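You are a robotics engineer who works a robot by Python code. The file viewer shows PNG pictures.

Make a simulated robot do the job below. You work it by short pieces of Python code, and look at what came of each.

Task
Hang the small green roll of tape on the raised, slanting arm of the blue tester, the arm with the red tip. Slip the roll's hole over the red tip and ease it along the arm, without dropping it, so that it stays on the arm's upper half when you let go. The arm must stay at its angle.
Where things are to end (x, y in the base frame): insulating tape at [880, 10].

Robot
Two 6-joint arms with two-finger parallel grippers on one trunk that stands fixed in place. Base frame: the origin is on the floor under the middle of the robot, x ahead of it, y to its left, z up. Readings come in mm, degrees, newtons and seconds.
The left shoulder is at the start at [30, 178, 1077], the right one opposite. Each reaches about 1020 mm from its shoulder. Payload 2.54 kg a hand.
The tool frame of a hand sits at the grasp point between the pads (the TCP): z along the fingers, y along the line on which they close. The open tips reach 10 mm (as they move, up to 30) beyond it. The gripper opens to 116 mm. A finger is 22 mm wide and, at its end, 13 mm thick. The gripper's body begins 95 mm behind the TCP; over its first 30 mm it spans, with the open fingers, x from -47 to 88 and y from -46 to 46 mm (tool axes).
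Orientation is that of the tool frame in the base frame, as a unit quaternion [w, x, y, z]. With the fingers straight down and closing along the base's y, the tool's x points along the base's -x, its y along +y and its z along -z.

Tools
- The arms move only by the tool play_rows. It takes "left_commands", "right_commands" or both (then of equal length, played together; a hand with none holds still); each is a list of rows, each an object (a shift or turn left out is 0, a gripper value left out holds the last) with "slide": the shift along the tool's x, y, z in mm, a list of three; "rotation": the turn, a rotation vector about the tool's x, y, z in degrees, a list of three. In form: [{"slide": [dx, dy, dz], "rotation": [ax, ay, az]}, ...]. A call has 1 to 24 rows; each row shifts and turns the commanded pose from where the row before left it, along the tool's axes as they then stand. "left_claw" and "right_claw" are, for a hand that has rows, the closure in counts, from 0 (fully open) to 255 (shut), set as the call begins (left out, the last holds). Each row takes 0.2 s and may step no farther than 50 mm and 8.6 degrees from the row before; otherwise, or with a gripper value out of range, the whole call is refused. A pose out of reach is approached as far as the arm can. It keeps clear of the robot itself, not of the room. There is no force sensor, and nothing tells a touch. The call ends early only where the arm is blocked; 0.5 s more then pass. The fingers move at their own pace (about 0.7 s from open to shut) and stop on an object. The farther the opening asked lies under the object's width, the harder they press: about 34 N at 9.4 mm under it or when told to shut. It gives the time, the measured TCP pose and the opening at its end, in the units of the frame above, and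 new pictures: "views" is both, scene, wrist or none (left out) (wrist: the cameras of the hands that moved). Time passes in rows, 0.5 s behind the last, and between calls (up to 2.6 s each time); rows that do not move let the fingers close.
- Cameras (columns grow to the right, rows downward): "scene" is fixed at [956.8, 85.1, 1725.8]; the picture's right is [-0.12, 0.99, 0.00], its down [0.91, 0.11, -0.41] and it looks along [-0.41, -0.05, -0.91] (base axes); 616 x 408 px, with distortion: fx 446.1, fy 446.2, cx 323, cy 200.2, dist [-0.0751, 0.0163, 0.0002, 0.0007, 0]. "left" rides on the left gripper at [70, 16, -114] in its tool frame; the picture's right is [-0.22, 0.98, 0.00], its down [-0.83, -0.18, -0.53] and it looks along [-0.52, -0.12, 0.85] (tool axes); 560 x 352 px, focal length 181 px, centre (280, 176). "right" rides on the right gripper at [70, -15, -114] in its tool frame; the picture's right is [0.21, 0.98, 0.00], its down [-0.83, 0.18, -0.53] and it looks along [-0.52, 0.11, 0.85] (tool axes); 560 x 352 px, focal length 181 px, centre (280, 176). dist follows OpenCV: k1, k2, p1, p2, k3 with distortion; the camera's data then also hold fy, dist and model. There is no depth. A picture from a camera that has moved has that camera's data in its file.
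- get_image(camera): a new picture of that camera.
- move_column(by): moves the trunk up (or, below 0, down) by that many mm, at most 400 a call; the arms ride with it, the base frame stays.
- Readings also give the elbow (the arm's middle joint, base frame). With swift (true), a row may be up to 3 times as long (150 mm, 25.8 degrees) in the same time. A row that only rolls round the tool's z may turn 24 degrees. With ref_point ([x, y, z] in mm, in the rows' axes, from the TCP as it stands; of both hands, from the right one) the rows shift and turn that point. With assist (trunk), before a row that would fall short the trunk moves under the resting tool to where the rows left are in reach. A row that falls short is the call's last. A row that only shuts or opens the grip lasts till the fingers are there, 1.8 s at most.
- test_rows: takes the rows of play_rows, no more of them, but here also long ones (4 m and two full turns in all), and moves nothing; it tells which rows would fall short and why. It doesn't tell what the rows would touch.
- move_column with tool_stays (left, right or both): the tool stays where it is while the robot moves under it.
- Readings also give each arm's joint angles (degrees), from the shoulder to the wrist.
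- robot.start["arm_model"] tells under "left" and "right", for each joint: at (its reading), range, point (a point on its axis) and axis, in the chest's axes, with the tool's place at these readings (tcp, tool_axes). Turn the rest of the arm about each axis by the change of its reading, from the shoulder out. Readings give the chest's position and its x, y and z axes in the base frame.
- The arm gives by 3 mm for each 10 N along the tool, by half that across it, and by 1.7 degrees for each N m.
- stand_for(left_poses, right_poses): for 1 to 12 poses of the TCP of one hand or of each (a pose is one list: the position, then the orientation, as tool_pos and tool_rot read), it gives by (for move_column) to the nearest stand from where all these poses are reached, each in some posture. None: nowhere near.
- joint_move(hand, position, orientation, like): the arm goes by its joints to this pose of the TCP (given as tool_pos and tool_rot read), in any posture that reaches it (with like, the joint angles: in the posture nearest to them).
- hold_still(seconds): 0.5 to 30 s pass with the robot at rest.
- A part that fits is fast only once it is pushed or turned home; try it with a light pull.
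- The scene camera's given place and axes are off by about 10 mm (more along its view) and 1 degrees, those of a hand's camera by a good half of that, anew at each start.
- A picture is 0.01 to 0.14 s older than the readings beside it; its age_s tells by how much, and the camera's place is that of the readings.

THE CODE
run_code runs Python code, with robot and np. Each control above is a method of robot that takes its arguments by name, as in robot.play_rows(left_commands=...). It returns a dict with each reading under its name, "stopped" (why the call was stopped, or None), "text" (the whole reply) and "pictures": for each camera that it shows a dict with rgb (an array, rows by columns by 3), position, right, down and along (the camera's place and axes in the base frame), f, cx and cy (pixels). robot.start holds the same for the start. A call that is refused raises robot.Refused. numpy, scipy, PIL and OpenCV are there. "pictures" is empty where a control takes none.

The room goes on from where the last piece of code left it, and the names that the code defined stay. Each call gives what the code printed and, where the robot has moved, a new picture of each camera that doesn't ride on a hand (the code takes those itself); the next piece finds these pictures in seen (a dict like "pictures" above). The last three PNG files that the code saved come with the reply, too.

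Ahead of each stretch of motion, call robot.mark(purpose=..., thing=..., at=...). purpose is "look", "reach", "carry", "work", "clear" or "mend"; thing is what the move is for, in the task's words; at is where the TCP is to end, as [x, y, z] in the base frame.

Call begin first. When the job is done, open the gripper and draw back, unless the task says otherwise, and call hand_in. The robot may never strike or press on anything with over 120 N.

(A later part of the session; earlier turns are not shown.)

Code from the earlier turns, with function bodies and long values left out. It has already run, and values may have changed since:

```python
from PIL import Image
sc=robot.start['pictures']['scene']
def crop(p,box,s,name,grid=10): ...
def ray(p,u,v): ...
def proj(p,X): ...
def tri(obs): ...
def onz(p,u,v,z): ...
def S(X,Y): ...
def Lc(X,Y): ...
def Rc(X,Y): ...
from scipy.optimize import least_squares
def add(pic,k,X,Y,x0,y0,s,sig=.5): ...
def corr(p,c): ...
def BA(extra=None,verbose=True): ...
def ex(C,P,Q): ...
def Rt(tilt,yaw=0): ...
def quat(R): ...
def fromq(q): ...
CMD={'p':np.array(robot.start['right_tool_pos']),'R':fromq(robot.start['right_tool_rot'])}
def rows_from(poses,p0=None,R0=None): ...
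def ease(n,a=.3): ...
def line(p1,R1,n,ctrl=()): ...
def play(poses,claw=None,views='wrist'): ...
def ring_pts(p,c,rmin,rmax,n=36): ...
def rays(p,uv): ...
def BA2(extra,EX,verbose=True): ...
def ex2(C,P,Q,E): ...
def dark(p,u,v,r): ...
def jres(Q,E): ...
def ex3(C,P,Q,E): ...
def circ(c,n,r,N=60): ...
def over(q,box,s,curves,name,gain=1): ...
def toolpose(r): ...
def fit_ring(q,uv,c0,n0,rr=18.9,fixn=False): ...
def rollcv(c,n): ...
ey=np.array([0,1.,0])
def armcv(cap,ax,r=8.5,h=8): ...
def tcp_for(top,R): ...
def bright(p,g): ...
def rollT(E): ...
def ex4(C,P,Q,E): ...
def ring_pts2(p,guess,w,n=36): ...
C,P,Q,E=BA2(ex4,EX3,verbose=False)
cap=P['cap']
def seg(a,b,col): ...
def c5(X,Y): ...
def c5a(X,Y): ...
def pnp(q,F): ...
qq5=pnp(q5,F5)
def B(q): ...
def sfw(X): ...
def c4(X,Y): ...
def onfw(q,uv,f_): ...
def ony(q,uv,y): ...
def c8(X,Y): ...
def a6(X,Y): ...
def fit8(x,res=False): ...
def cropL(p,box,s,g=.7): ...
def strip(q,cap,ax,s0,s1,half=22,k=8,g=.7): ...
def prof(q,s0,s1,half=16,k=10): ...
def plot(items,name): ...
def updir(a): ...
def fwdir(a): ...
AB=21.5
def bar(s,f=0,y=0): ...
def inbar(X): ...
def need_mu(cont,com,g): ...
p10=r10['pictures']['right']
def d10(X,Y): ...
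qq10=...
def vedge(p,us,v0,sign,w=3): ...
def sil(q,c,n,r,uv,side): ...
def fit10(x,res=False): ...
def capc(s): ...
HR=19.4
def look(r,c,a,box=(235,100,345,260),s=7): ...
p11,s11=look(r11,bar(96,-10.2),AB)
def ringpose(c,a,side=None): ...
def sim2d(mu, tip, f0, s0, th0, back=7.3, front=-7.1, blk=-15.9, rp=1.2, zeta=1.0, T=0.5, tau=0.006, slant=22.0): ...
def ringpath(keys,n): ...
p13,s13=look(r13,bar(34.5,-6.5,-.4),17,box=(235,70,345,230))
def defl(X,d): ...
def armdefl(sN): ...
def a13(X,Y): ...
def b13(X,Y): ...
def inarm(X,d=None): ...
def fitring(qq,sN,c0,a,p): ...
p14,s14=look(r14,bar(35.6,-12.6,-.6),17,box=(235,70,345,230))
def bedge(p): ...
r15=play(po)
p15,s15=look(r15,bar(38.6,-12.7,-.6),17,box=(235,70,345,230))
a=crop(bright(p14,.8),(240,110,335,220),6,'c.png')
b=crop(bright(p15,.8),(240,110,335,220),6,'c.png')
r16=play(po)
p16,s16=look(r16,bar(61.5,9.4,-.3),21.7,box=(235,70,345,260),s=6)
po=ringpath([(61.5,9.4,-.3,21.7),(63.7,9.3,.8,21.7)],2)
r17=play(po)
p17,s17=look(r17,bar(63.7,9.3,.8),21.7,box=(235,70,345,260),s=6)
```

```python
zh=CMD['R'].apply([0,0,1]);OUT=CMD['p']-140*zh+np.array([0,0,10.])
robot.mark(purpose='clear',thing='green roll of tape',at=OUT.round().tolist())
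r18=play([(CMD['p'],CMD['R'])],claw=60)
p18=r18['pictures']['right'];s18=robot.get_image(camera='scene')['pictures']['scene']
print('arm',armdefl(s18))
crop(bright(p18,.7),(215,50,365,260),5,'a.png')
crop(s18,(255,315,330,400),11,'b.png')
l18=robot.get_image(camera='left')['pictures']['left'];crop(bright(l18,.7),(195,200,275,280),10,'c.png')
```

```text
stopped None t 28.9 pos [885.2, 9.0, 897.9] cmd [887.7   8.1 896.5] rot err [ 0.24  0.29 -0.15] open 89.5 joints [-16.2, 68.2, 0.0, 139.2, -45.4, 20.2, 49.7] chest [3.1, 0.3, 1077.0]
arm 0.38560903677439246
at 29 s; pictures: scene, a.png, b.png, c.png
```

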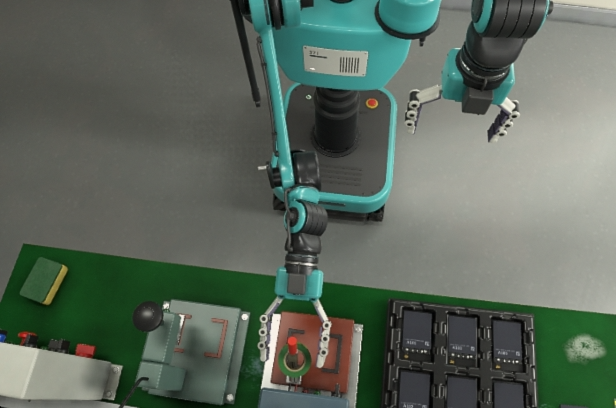

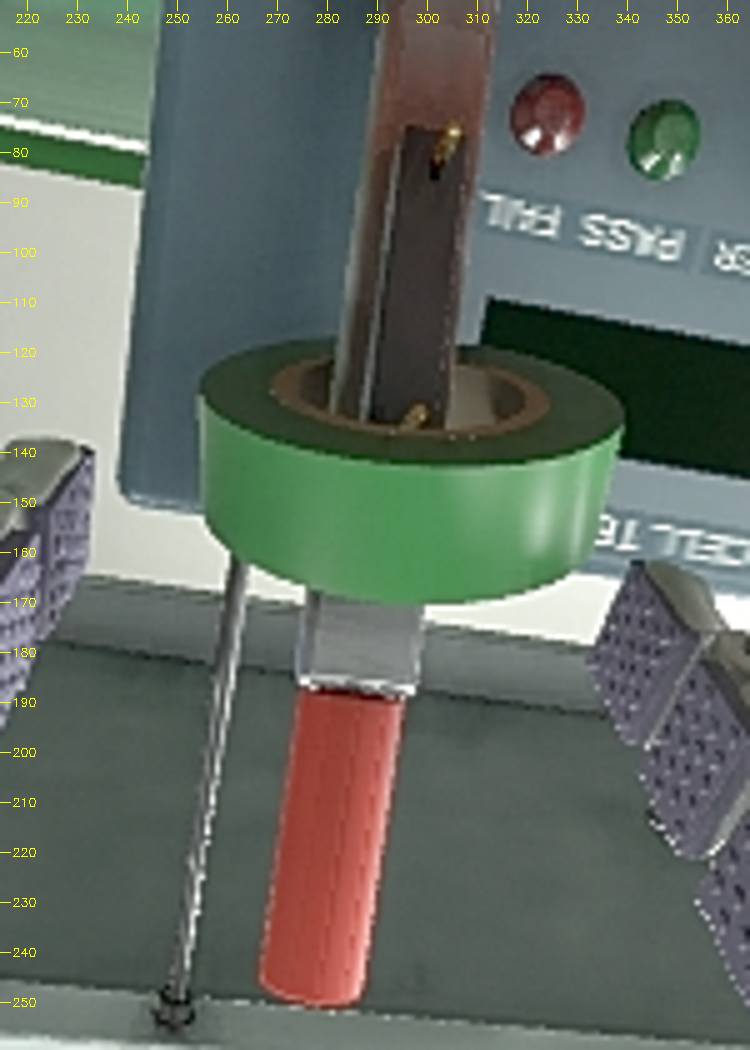

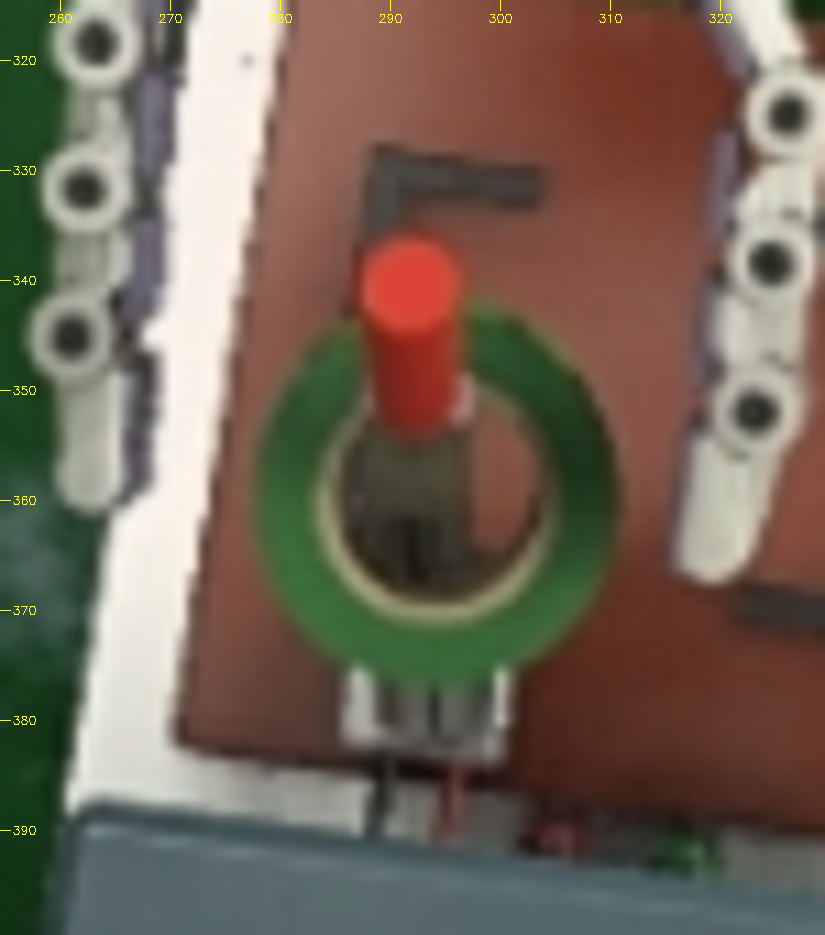

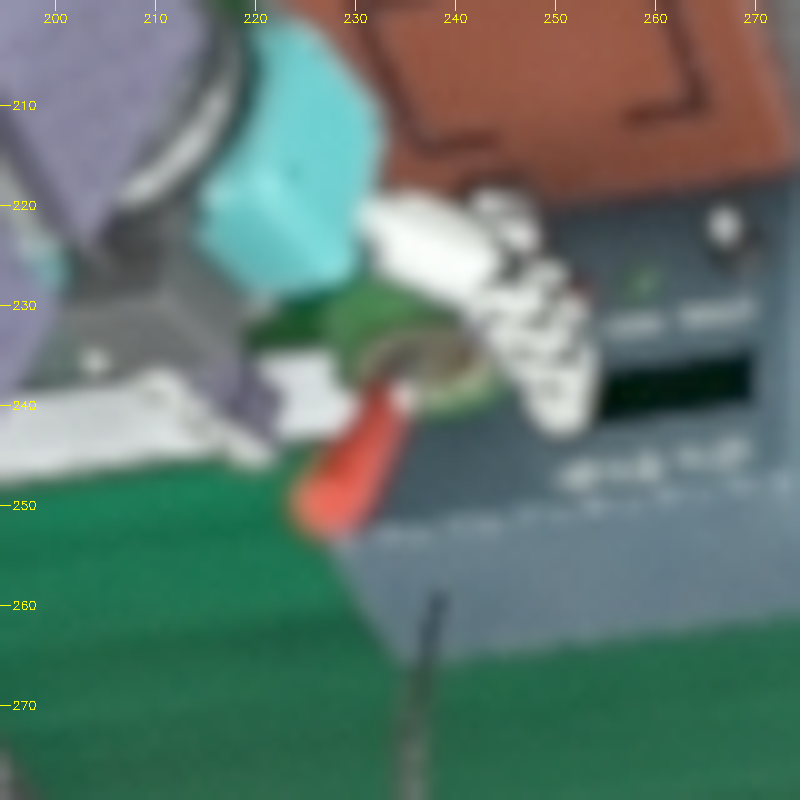

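```python
g=robot.get_image(camera='right');p19=g['pictures']['right'];s19=robot.get_image(camera='scene')['pictures']['scene']
print('picture change',np.abs(p19['rgb'][110:175,250:345].astype(float)-p18['rgb'][110:175,250:345]).mean())
D=armdefl(s19);print('arm',D)
def e18(X,Y): return (215+X/5-.5,50+Y/5-.5)
for k in('cap','blkB1','pintip','bar1','bar2'):P[k+'_d']=defl(P[k],D)
P['caprim']=P['cap_d']-8*fwdir(16.2+D)-1*ey
qq19=pnp(corr(p19,C[2]),{'lampR':e18(547,114),'lampG':e18(663,139),'blkB1_d':e18(403,127),'pintip_d':e18(421,410),'caprim':e18(318,1003),'bar1_d':e18(302,683),'bar2_d':e18(412,690)})
qs19=corr(s19,C[0])
botO=np.array([e18(X,Y) for X,Y in[(199,392),(215,365),(260,345),(310,339),(500,345),(570,365),(615,393),(626,415),(600,445),(540,460),(450,463),(350,455),(260,435),(215,413)]])
topO=np.array([e18(X,Y) for X,Y in[(210,530),(250,565),(310,589),(380,602),(450,603),(520,592),(580,568)]])
outS=np.array([(255+X/11-.5,315+Y/11-.5) for X,Y in[(253,490),(275,400),(335,327),(490,303),(565,355),(612,440),(619,510),(590,600),(520,663),(430,686),(340,665),(278,595)]])
a_=np.linspace(-.3,np.pi+.3,16);midS=ring_pts2(s19,np.c_[294+10.2*np.cos(a_),359.8+10.4*np.sin(a_)],1.3)
def f19(x,res=False):
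    c=x[:3];n=np.array([x[3],x[4],1]);n/=np.linalg.norm(n)
    if res:return c,n
    r=[]
    for q,uv,cc,rad,sg in((qq19,botO,c-HR*n,31.2,.5),(qq19,topO,c,31.2,.5),(qs19,midS,c,18.9,.35),(qs19,outS[5:],c,31.2,.7)):
        cu=proj(q,circ(cc,n,rad,600));r.append(np.sqrt(((uv[:,None]-cu)**2).sum(2).min(1)+1e-3)/sg)
    return np.concatenate(r)
s=least_squares(f19,np.r_[bar(71,3,2),.15,0],x_scale=[1,1,1,.03,.03],loss='soft_l1');top19,n19=f19(s.x,True);c19=top19-HR/2*n19
print('cost',s.cost,'centre',c19.round(1),'arm frame',inarm(c19),'tilt vs bar',np.degrees(np.arcsin(n19@fwdir(AB+D))).round(1),'side',np.degrees(np.arcsin(n19[1])).round(1))
f_=np.cross(ey,n19);f_/=np.linalg.norm(f_)
for nm,X in(('near top',top19-17*f_),('near bottom',top19-17*f_-HR*n19),('far bottom',top19+17*f_-HR*n19)):print(nm,inarm(X))
print('pin tip',inbar(P['pintip']))
over(qq19,(240,100,350,200),9,rollcv(top19,n19),'a.png',1.6)
over(qs19,(270,328,315,390),14,rollcv(top19,n19),'b.png',1.3)
```

```text
picture change 8.641079622132255
arm 0.37907329038835497
pnp [-1.46  0.41  0.67  0.32  0.13  0.13] [ 0.6 -1.2  0.1 -0.6  0.   1.  -0.6  1.4 -0.9  0.1  0.2 -1.1  0.6 -0.3]
cost 6.475023954225518 centre [900.   10.4 870.2] arm frame [83.3 -2.9  3.1] tilt vs bar 35.0 side 8.2
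near top [ 65.6 -11.2   4.5]
near bottom [ 81.3 -22.3   1.7]
far bottom [101.    5.4   1.7]
pin tip [ 80.2 -28.4  -0.2]
at 29 s; pictures: a.png, b.png
```

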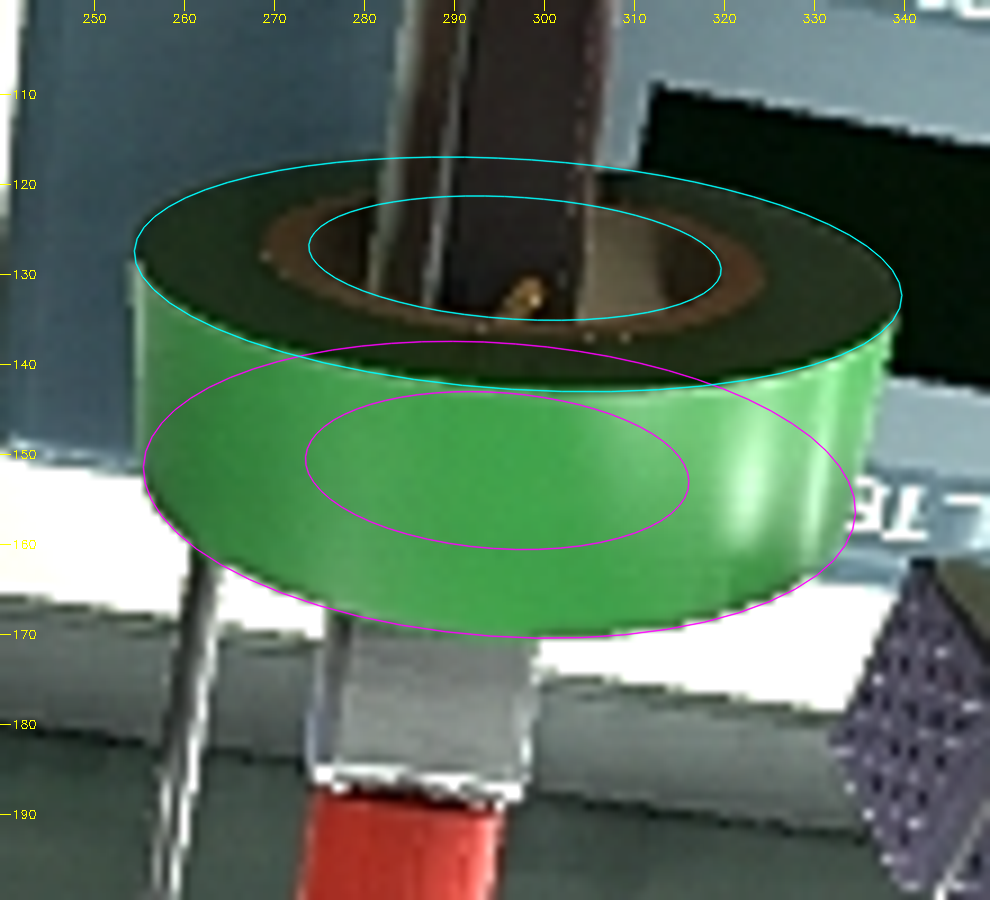

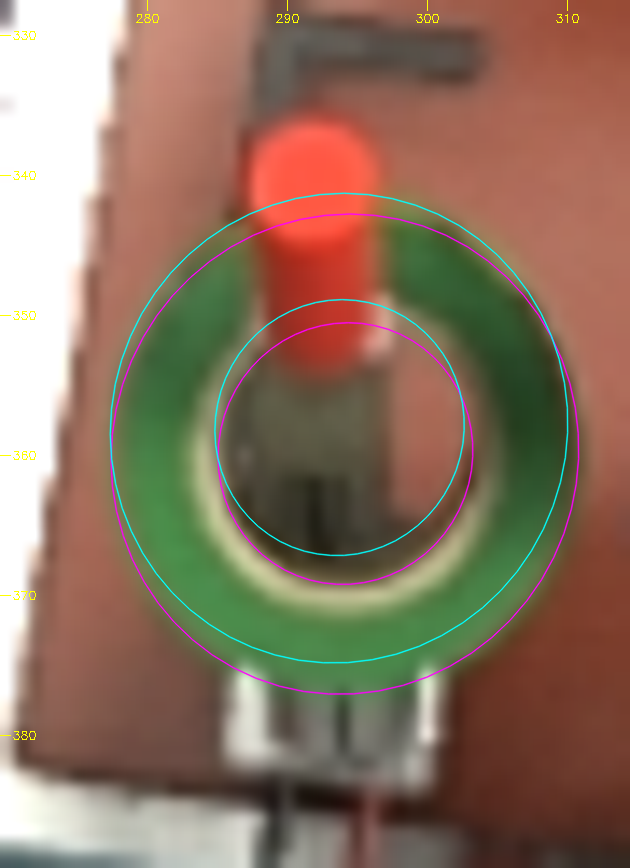

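```python
po=line(OUT,Rt(70),7,ctrl=[CMD['p']-70*zh])
print(robot.test_rows(right_commands=rows_from(po))['text'])
robot.mark(purpose='clear',thing='green roll of tape',at=OUT.round().tolist())
r20=play(po,claw=0)
p20=r20['pictures']['right'];s20=robot.get_image(camera='scene')['pictures']['scene']
h=robot.hold_still(seconds=3)
p21=robot.get_image(camera='right')['pictures']['right'];s21=robot.get_image(camera='scene')['pictures']['scene'];l21=robot.get_image(camera='left')['pictures']['left']
print('arm',armdefl(s20),armdefl(s21))
for x in(s19,s20,s21):print(ring_pts2(x,midS,1.3).mean(0).round(2))
q21=corr(p21,C[2]);u,v=proj(q21,c19)[0].round().astype(int)
a=crop(bright(p20,.7),(u-45,v-85,u+45,v+75),6,'a.png');b=over(bright(q21,.7),(u-45,v-85,u+45,v+75),6,rollcv(top19,n19)[::2]+[seg(bar(166.5,0,-12),bar(166.5,0,12),(255,0,0)),seg(bar(0,3,-12),bar(0,3,12),(255,0,0))],'a.png')
Image.fromarray(np.hstack([a,b])).save('a.png')
crop(bright(l21,.7),(205,200,275,270),12,'c.png')
Image.fromarray(np.vstack([sc['rgb'][230:],s21['rgb'][230:]])).resize((1232,712),Image.BICUBIC).save('b.png')
```

```text
every row is in reach
stopped None t 30.8 pos [750.7, 3.6, 942.8] cmd [752.    4.1 940.4] rot err [-0.25  0.04  0.04] open 115.8 joints [-20.2, 47.8, 0.0, 151.0, -43.4, 27.9, 47.1] chest [2.6, 0.2, 1077.0]
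arm 0.38560903677439246 0.38560903677439246
[294.05 364.68]
[294.16 364.61]
[294.17 364.61]
at 34 s; pictures: scene, a.png, c.png, b.png
```

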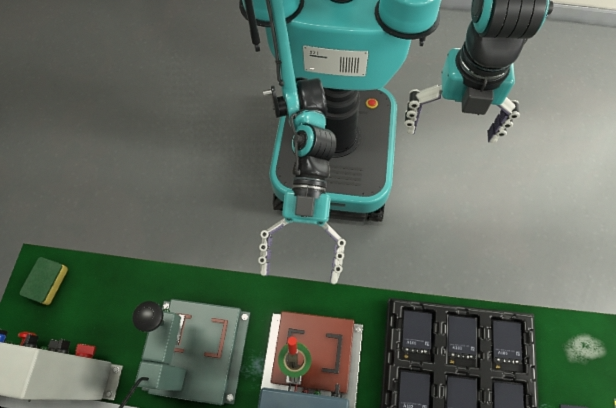

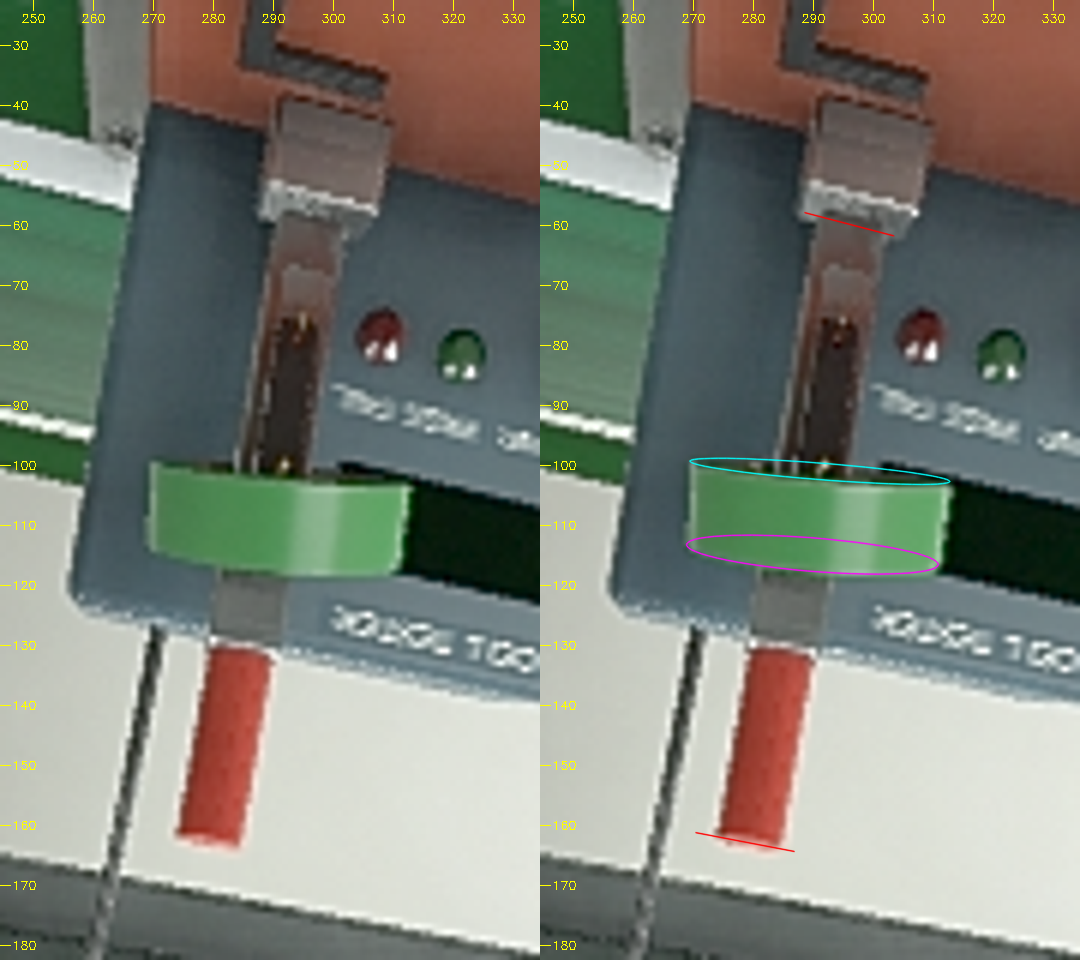

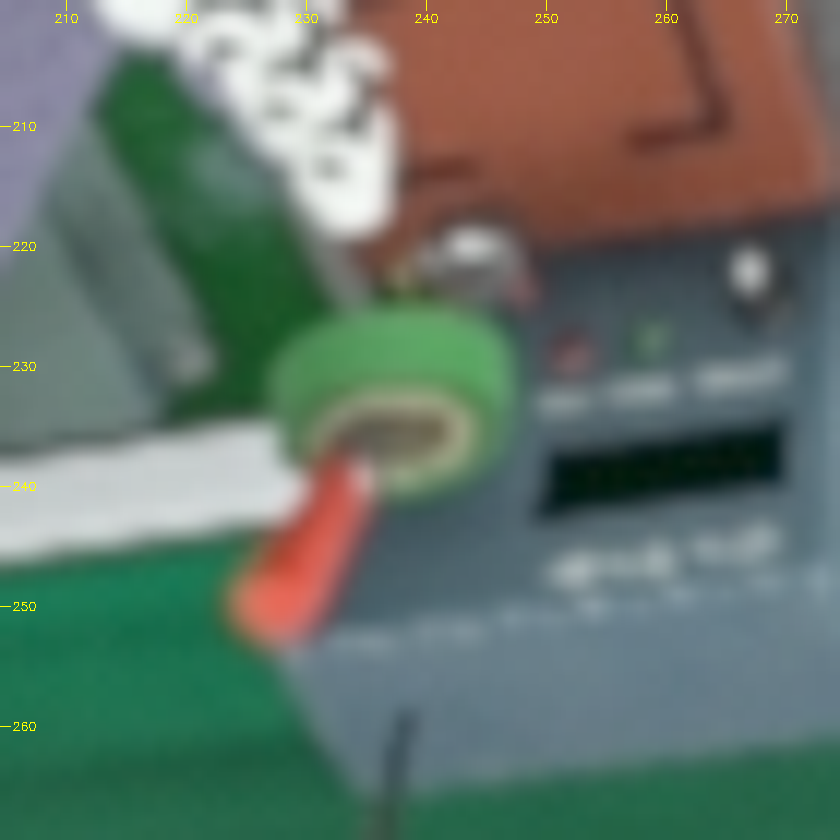

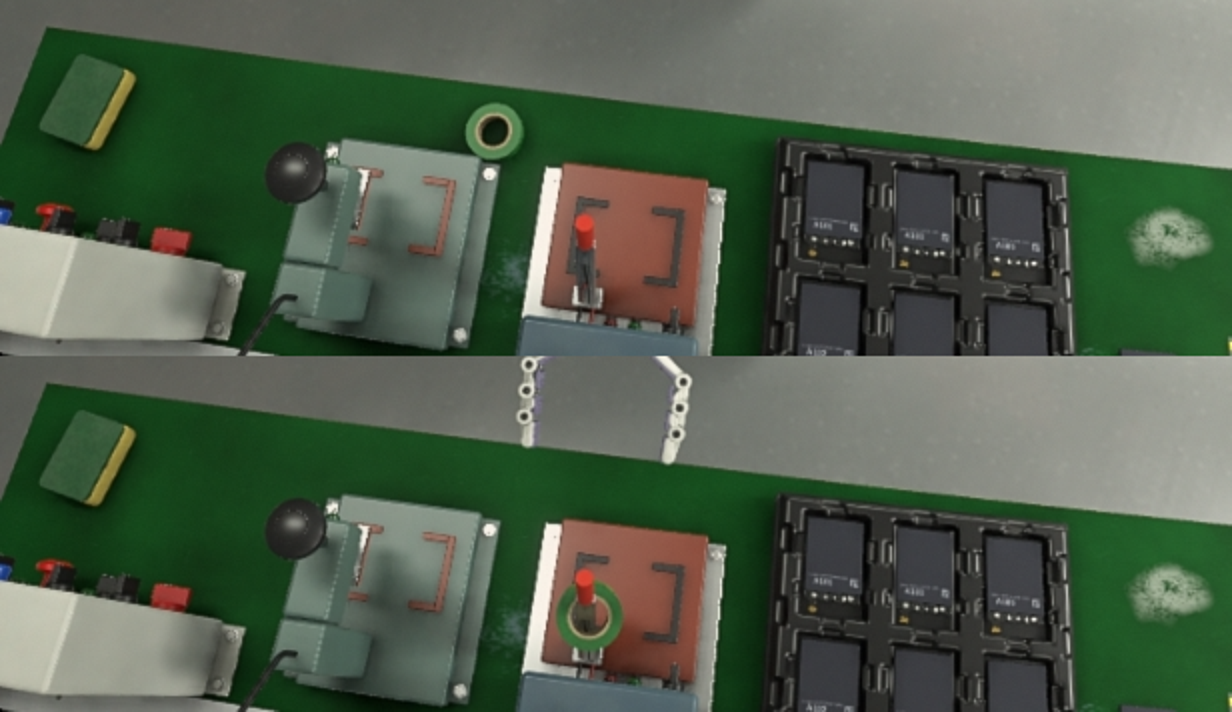

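```python
a=crop(bright(p10,.7),(268,92,318,142),14,'a.png',5);b=crop(bright(p11,.7),(272,50,322,100),14,'a.png',5)
Image.fromarray(np.hstack([a,b])).save('a.png')
def onbar(q,uv,f,d):
    o,dr=ray(q,*uv);nn=fwdir(AB+d);return o+dr*(((defl(bar(100,f),d)-o)@nn)/(dr@nn))
X=onbar(qq10,d10(490,222),-4.6,.94);print('bar foot',X.round(1),inarm(X,.94))
X=onbar(qq5,c5(410,358),-4.6,0);print('bar foot',X.round(1),inarm(X,0))
print('block top',P['hT1'].round(1),onz(qq10,*d10(370,220),P['hT1'][2]).round(1))
print('tri',tri([(qq10,*d10(490,222)),(qq5,*c5(410,358)),(Q['r1'],312+(800-550)/15-.5,190+213/15-.5)]))
ba=updir(AB+D);o=defl(bar(0),D);t=((o-c19)@n19)/(ba@n19);print('hole plane crosses the bar at',t.round(1),'centre z',c19[2].round(1),'tip z',cap[2].round(1))
```

```text
bar foot [929.1   6.1 793.1] [165.7  -4.6  -1.1]
bar foot [929.    6.5 793.4] [165.4  -4.6  -0.8]
block top [921.1  -7.2 791.7] [939.2  -6.1 791.7]
tri (array([925.06697513,   6.1524672 , 795.71232374]), [1.0, 0.7, 0.7])
hole plane crosses the bar at 84.8 centre z 870.2 tip z 950.1
at 34 s; pictures: a.png
```

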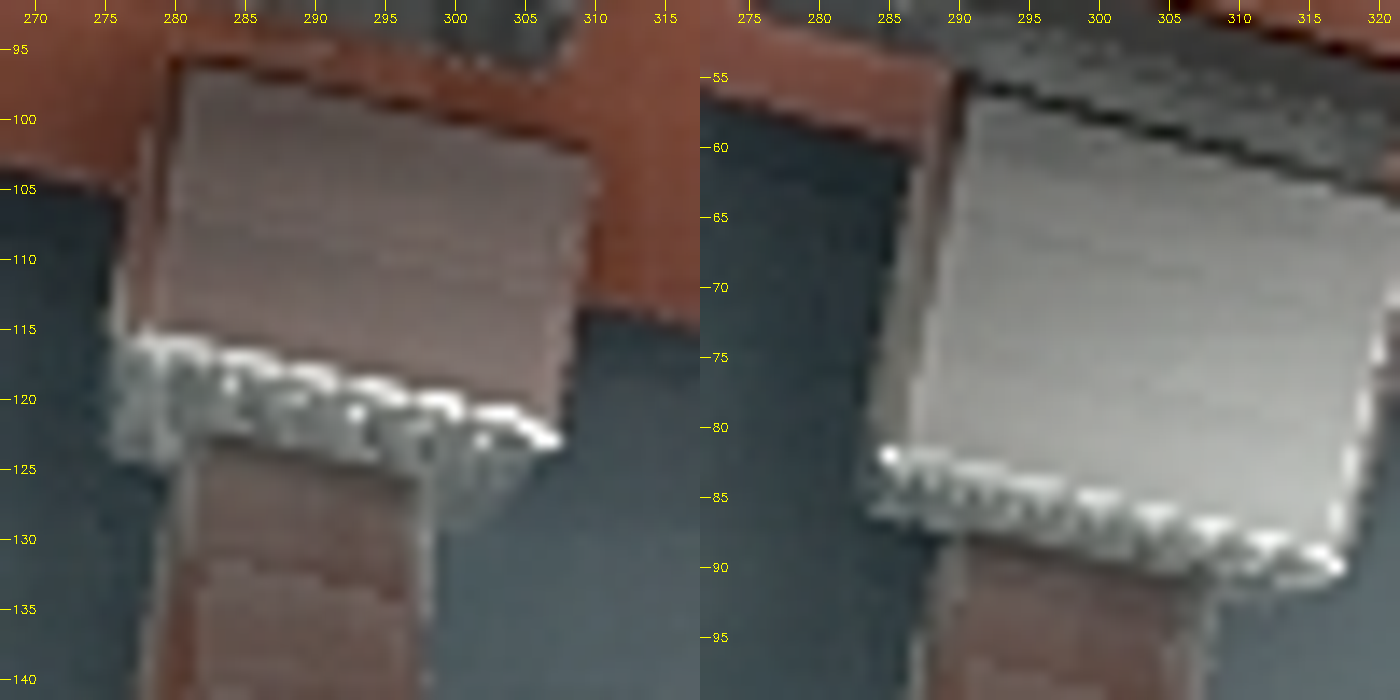

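```python
import time
TB=4.8;WB=9.;FB=-15.3;WK=4.7;ZT=-73.6;ZP=-80.6;RP=1.2;RI=17.;RO=31.2;HH=9.7
VE=np.array([[TB,WB],[TB,-WB],[-TB,WB],[-TB,-WB],[FB,WK],[FB,-WK]]);VZ=np.array([[-164,-46]]*4+[[-125.5,ZT]]*2)
def contacts(c,n,tip):
    N=len(c);Ps=[];Ns=[];Ds=[]
    for sg in(-1,1):
        o=c+sg*HH*n;d=VE[None]-o[:,None,:2];z=-(d*n[:,None,:2]).sum(2)/n[:,None,2];r=np.dstack([d,z]);rho=np.linalg.norm(r,axis=2);u=r/rho[...,None]
        t=np.cross(n[:,None],u);m=np.dstack([t[...,1],-t[...,0],0*z]);m/=np.linalg.norm(m,axis=2)[...,None]
        dep=(rho-RI)*(m*u).sum(2);Z=o[:,None,2]+z;dep=np.where((Z>VZ[:,0])&(Z<VZ[:,1]-np.maximum(dep,0)),dep,-9)
        Ps.append(r+sg*HH*n[:,None]);Ns.append(m);Ds.append(dep)
    o=c-HH*n
    for y,z,x0,x1,rad in((WK,ZT,FB,-TB,0),(-WK,ZT,FB,-TB,0),(0,ZP,tip+RP,FB,RP)):
        a=np.array([0,y,z])-o;ap=a-(a*n).sum(1)[:,None]*n;e=np.array([1.,0,0])-n[:,:1]*n
        A=(e*e).sum(1);Bq=(ap*e).sum(1);Cq=(ap*ap).sum(1)-RI**2;x=(-Bq-np.sqrt(np.maximum(Bq*Bq-A*Cq,0)))/A
        u=(ap+x[:,None]*e);u/=np.linalg.norm(u,axis=1)[:,None];t=np.cross(n,u);m=np.c_[0*x,t[:,2],-t[:,1]];m*=np.sign(m[:,2:]);m/=np.linalg.norm(m,axis=1)[:,None]
        pt=o+RI*u;dep=rad-((pt-np.array([0,y,z]))*m).sum(1);ok=(pt[:,0]>x0+(np.maximum(dep,0) if rad==0 else 0))&(pt[:,0]<x1)&(dep<2)
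        Ps.append((pt-c)[:,None]);Ns.append(m[:,None]);Ds.append(np.where(ok,dep,-9)[:,None])
    for v,rad in((np.array([FB+.3,WK-.3,ZT-.3]),.45),(np.array([FB+.3,-WK+.3,ZT-.3]),.45),(np.c_[tip+RP,0*tip,ZP+0*tip],RP),(np.c_[tip+RP,0*tip,-119+0*tip],RP)):
        r=v-c;lz=(r*n).sum(1);rr=r-lz[:,None]*n;rho=np.linalg.norm(rr,axis=1);u=rr/rho[:,None]
        q=np.clip(rho,RI,RO)[:,None]*u+np.clip(lz,-HH,HH)[:,None]*n;m=q-r;dd=np.linalg.norm(m,axis=1)
        Ps.append(q[:,None]);Ns.append((m/(dd[:,None]+1e-9))[:,None]);Ds.append(np.where(dd<1e-6,5,rad-dd)[:,None])
    return np.concatenate(Ps,1),np.concatenate(Ns,1),np.concatenate(Ds,1)
def sim3d(c,n,mu,tip,T=.5,damp=0.,tau=.003,dt=1.2e-4):
    c=c.copy();n=n.copy();v=0*c;w=0*c;Ia=(RO**2+RI**2)/2;It=Ia/2+(2*HH)**2/12;g=9810*np.array([-np.sin(np.radians(22)),0,-np.cos(np.radians(22))])
    k=.5/tau**2;cd=1.4*np.sqrt(k*.5);S=None
    for it in range(int(T/dt)):
        p_,m,d=contacts(c,n,tip);d=np.minimum(d,1.);u=v[:,None]+np.cross(w[:,None],p_);vn=(u*m).sum(2);vt=u-vn[...,None]*m
        Nn=np.where(d>0,np.maximum(k*d-cd*vn*np.minimum(d/.02,1),0),0)
        S=vt*dt if S is None else S-(S*m).sum(2)[...,None]*m+vt*dt
        lim=(mu[:,None]*Nn)[...,None];Tt=-k*S-cd*vt;Tt*=np.minimum(1,lim/(np.linalg.norm(Tt,axis=2)[...,None]+1e-9));S*=np.minimum(1,lim/k/(np.linalg.norm(S,axis=2)[...,None]+1e-12))
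        f=Nn[...,None]*m+Tt;M=np.cross(p_,f).sum(1);Ma=(M*n).sum(1)[:,None]*n
        v+=(f.sum(1)+g-damp*v)*dt;w+=(Ma/Ia+(M-Ma)/It-damp*w)*dt;stop=c[:,2]<-110;v[stop]=0;w[stop]=0
        c+=v*dt;n+=np.cross(w,n)*dt;n/=np.linalg.norm(n,axis=1)[:,None]
    return c,n,np.linalg.norm(v,axis=1)
rng=np.random.default_rng(0);M_=400000
th=np.radians(rng.uniform(5,38,M_));ph=np.radians(rng.uniform(0,180,M_));n0=np.c_[np.sin(th)*np.cos(ph),np.sin(th)*np.sin(ph),np.cos(th)]
c0=np.c_[rng.uniform(-10,9,M_),rng.uniform(-7,7,M_),-rng.uniform(56,82,M_)]
_,_,d=contacts(c0,n0,np.full(M_,-26.));_,_,d2=contacts(c0-[0,0,.5],n0,np.full(M_,-26.))
ok=(d.max(1)<0)&(d2[:,12:].max(1)>0)&(d[:,:12].max(1)>-.6)
idx=np.nonzero(ok)[0];print(len(idx));idx=idx[:220]
t0=time.time();cc=np.tile(c0[idx],(2,1));nn=np.tile(n0[idx],(2,1));mu=np.repeat([.22,.35],len(idx))
c1,n1,sp=sim3d(cc,nn,mu,np.full(len(cc),-26.),T=.5,damp=40);print(time.time()-t0)
for m_ in(.22,.35):
    k=np.nonzero(mu==m_)[0];k=k[np.argsort(-c1[k,2])];print('mu',m_,np.histogram(-c1[k,2],[50,60,70,74,76,78,80,82,84,86,90,200])[0])
    for i in k[:14]:print((c1[i]*[1,1,-1]).round(1),'tilt',np.degrees(np.arccos(n1[i,2])).round(),'dir',np.degrees(np.arctan2(n1[i,1],n1[i,0])).round(),'v',sp[i].round(1),'from',(cc[i]*[1,1,-1]).round(1),np.degrees(np.arccos(nn[i,2])).round(),np.degrees(np.arctan2(nn[i,1],nn[i,0])).round())
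```

```text
590
34.30830359458923
mu 0.22 [  0   0   0   4   0   0 154   1   0   0  61]
[-6.7  2.6 75.4] tilt 19.0 dir 37.0 v 0.0 from [-6.2  3.  72.1] 10.0 40.0
[-6.6  1.2 75.4] tilt 16.0 dir 17.0 v 0.0 from [-4.6  4.  65.5] 22.0 125.0
[-6.7  2.5 75.4] tilt 19.0 dir 37.0 v 0.0 from [-1.6  4.8 61. ] 12.0 168.0
[-6.4  1.6 75.5] tilt 18.0 dir 22.0 v 0.0 from [ 2.9  3.1 56. ] 30.0 120.0
[-1.7  9.4 80.5] tilt 51.0 dir 62.0 v 0.0 from [ 6.4  6.8 61.5] 36.0 95.0
[-2.2  2.8 80.8] tilt 34.0 dir 15.0 v 6.9 from [ 2.3  4.6 57.8] 21.0 142.0
[-0.8  9.4 80.8] tilt 51.0 dir 54.0 v 0.0 from [ 7.6  5.9 64.3] 38.0 80.0
[-2.1  2.7 80.9] tilt 34.0 dir 15.0 v 6.6 from [ 3.1  1.3 57.3] 27.0 113.0
[-2.1  2.7 80.9] tilt 34.0 dir 15.0 v 6.3 from [ 4.1  4.  57.3] 18.0 152.0
[-2.1  2.7 80.9] tilt 34.0 dir 15.0 v 6.3 from [ 0.5 -0.8 59.6] 26.0 89.0
[-2.   2.7 81. ] tilt 34.0 dir 14.0 v 6.2 from [ 1.2  5.8 59.9] 13.0 166.0
[-2.   2.6 81. ] tilt 34.0 dir 14.0 v 5.9 from [ 0.3  4.8 61.3] 12.0 132.0
[-2.   2.6 81. ] tilt 34.0 dir 14.0 v 5.9 from [-2.6  3.  67.9] 13.0 110.0
[-2.   2.6 81. ] tilt 34.0 dir 14.0 v 5.9 from [ 0.9  6.3 60.7] 10.0 177.0
mu 0.35 [  0   0   0   9   5  49 111   1   0   0  45]
[-6.6  0.1 75.2] tilt 16.0 dir 1.0 v 0.0 from [-8.3  2.4 66.6] 21.0 116.0
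[-6.6  0.2 75.2] tilt 16.0 dir 2.0 v 0.0 from [-9.3 -0.  59.5] 35.0 134.0
[-6.6  0.1 75.2] tilt 16.0 dir 1.0 v 0.0 from [-9.9  3.2 59.4] 35.0 149.0
[-6.6  0.7 75.2] tilt 16.0 dir 11.0 v 0.0 from [-3.2  5.5 63.2] 26.0 130.0
[-6.7 -1.  75.3] tilt 16.0 dir -16.0 v 0.0 from [-2.  -6.4 58.3] 19.0 180.0
[-6.6  2.5 75.3] tilt 19.0 dir 35.0 v 0.0 from [-6.1  0.6 71. ] 17.0 72.0
[-6.4  1.1 75.4] tilt 17.0 dir 16.0 v 0.0 from [-6.6  6.1 69.4] 28.0 100.0
[-6.4  1.2 75.5] tilt 17.0 dir 17.0 v 0.0 from [-1.2  5.7 57.7] 22.0 156.0
[-6.2  2.6 75.6] tilt 20.0 dir 33.0 v 0.0 from [-2.5 -0.1 65.2] 20.0 117.0
[-4.7  4.  77.9] tilt 27.0 dir 34.0 v 0.3 from [-6.2  3.  72.1] 10.0 40.0
[-4.7  3.9 78. ] tilt 27.0 dir 34.0 v 0.2 from [-2.6  3.  67.9] 13.0 110.0
[-4.7  3.9 78. ] tilt 27.0 dir 34.0 v 0.1 from [-4.9  3.2 73.1] 17.0 52.0
[-4.7  3.9 78. ] tilt 27.0 dir 33.0 v 0.2 from [-1.6  4.8 61. ] 12.0 168.0
[-4.6  3.9 78. ] tilt 27.0 dir 33.0 v 0.0 from [-3.3  3.2 71.2] 14.0 72.0
at 34 s; pictures: none, as the robot has not moved
```

Request:
hand_in()

```text
Handed in.
```

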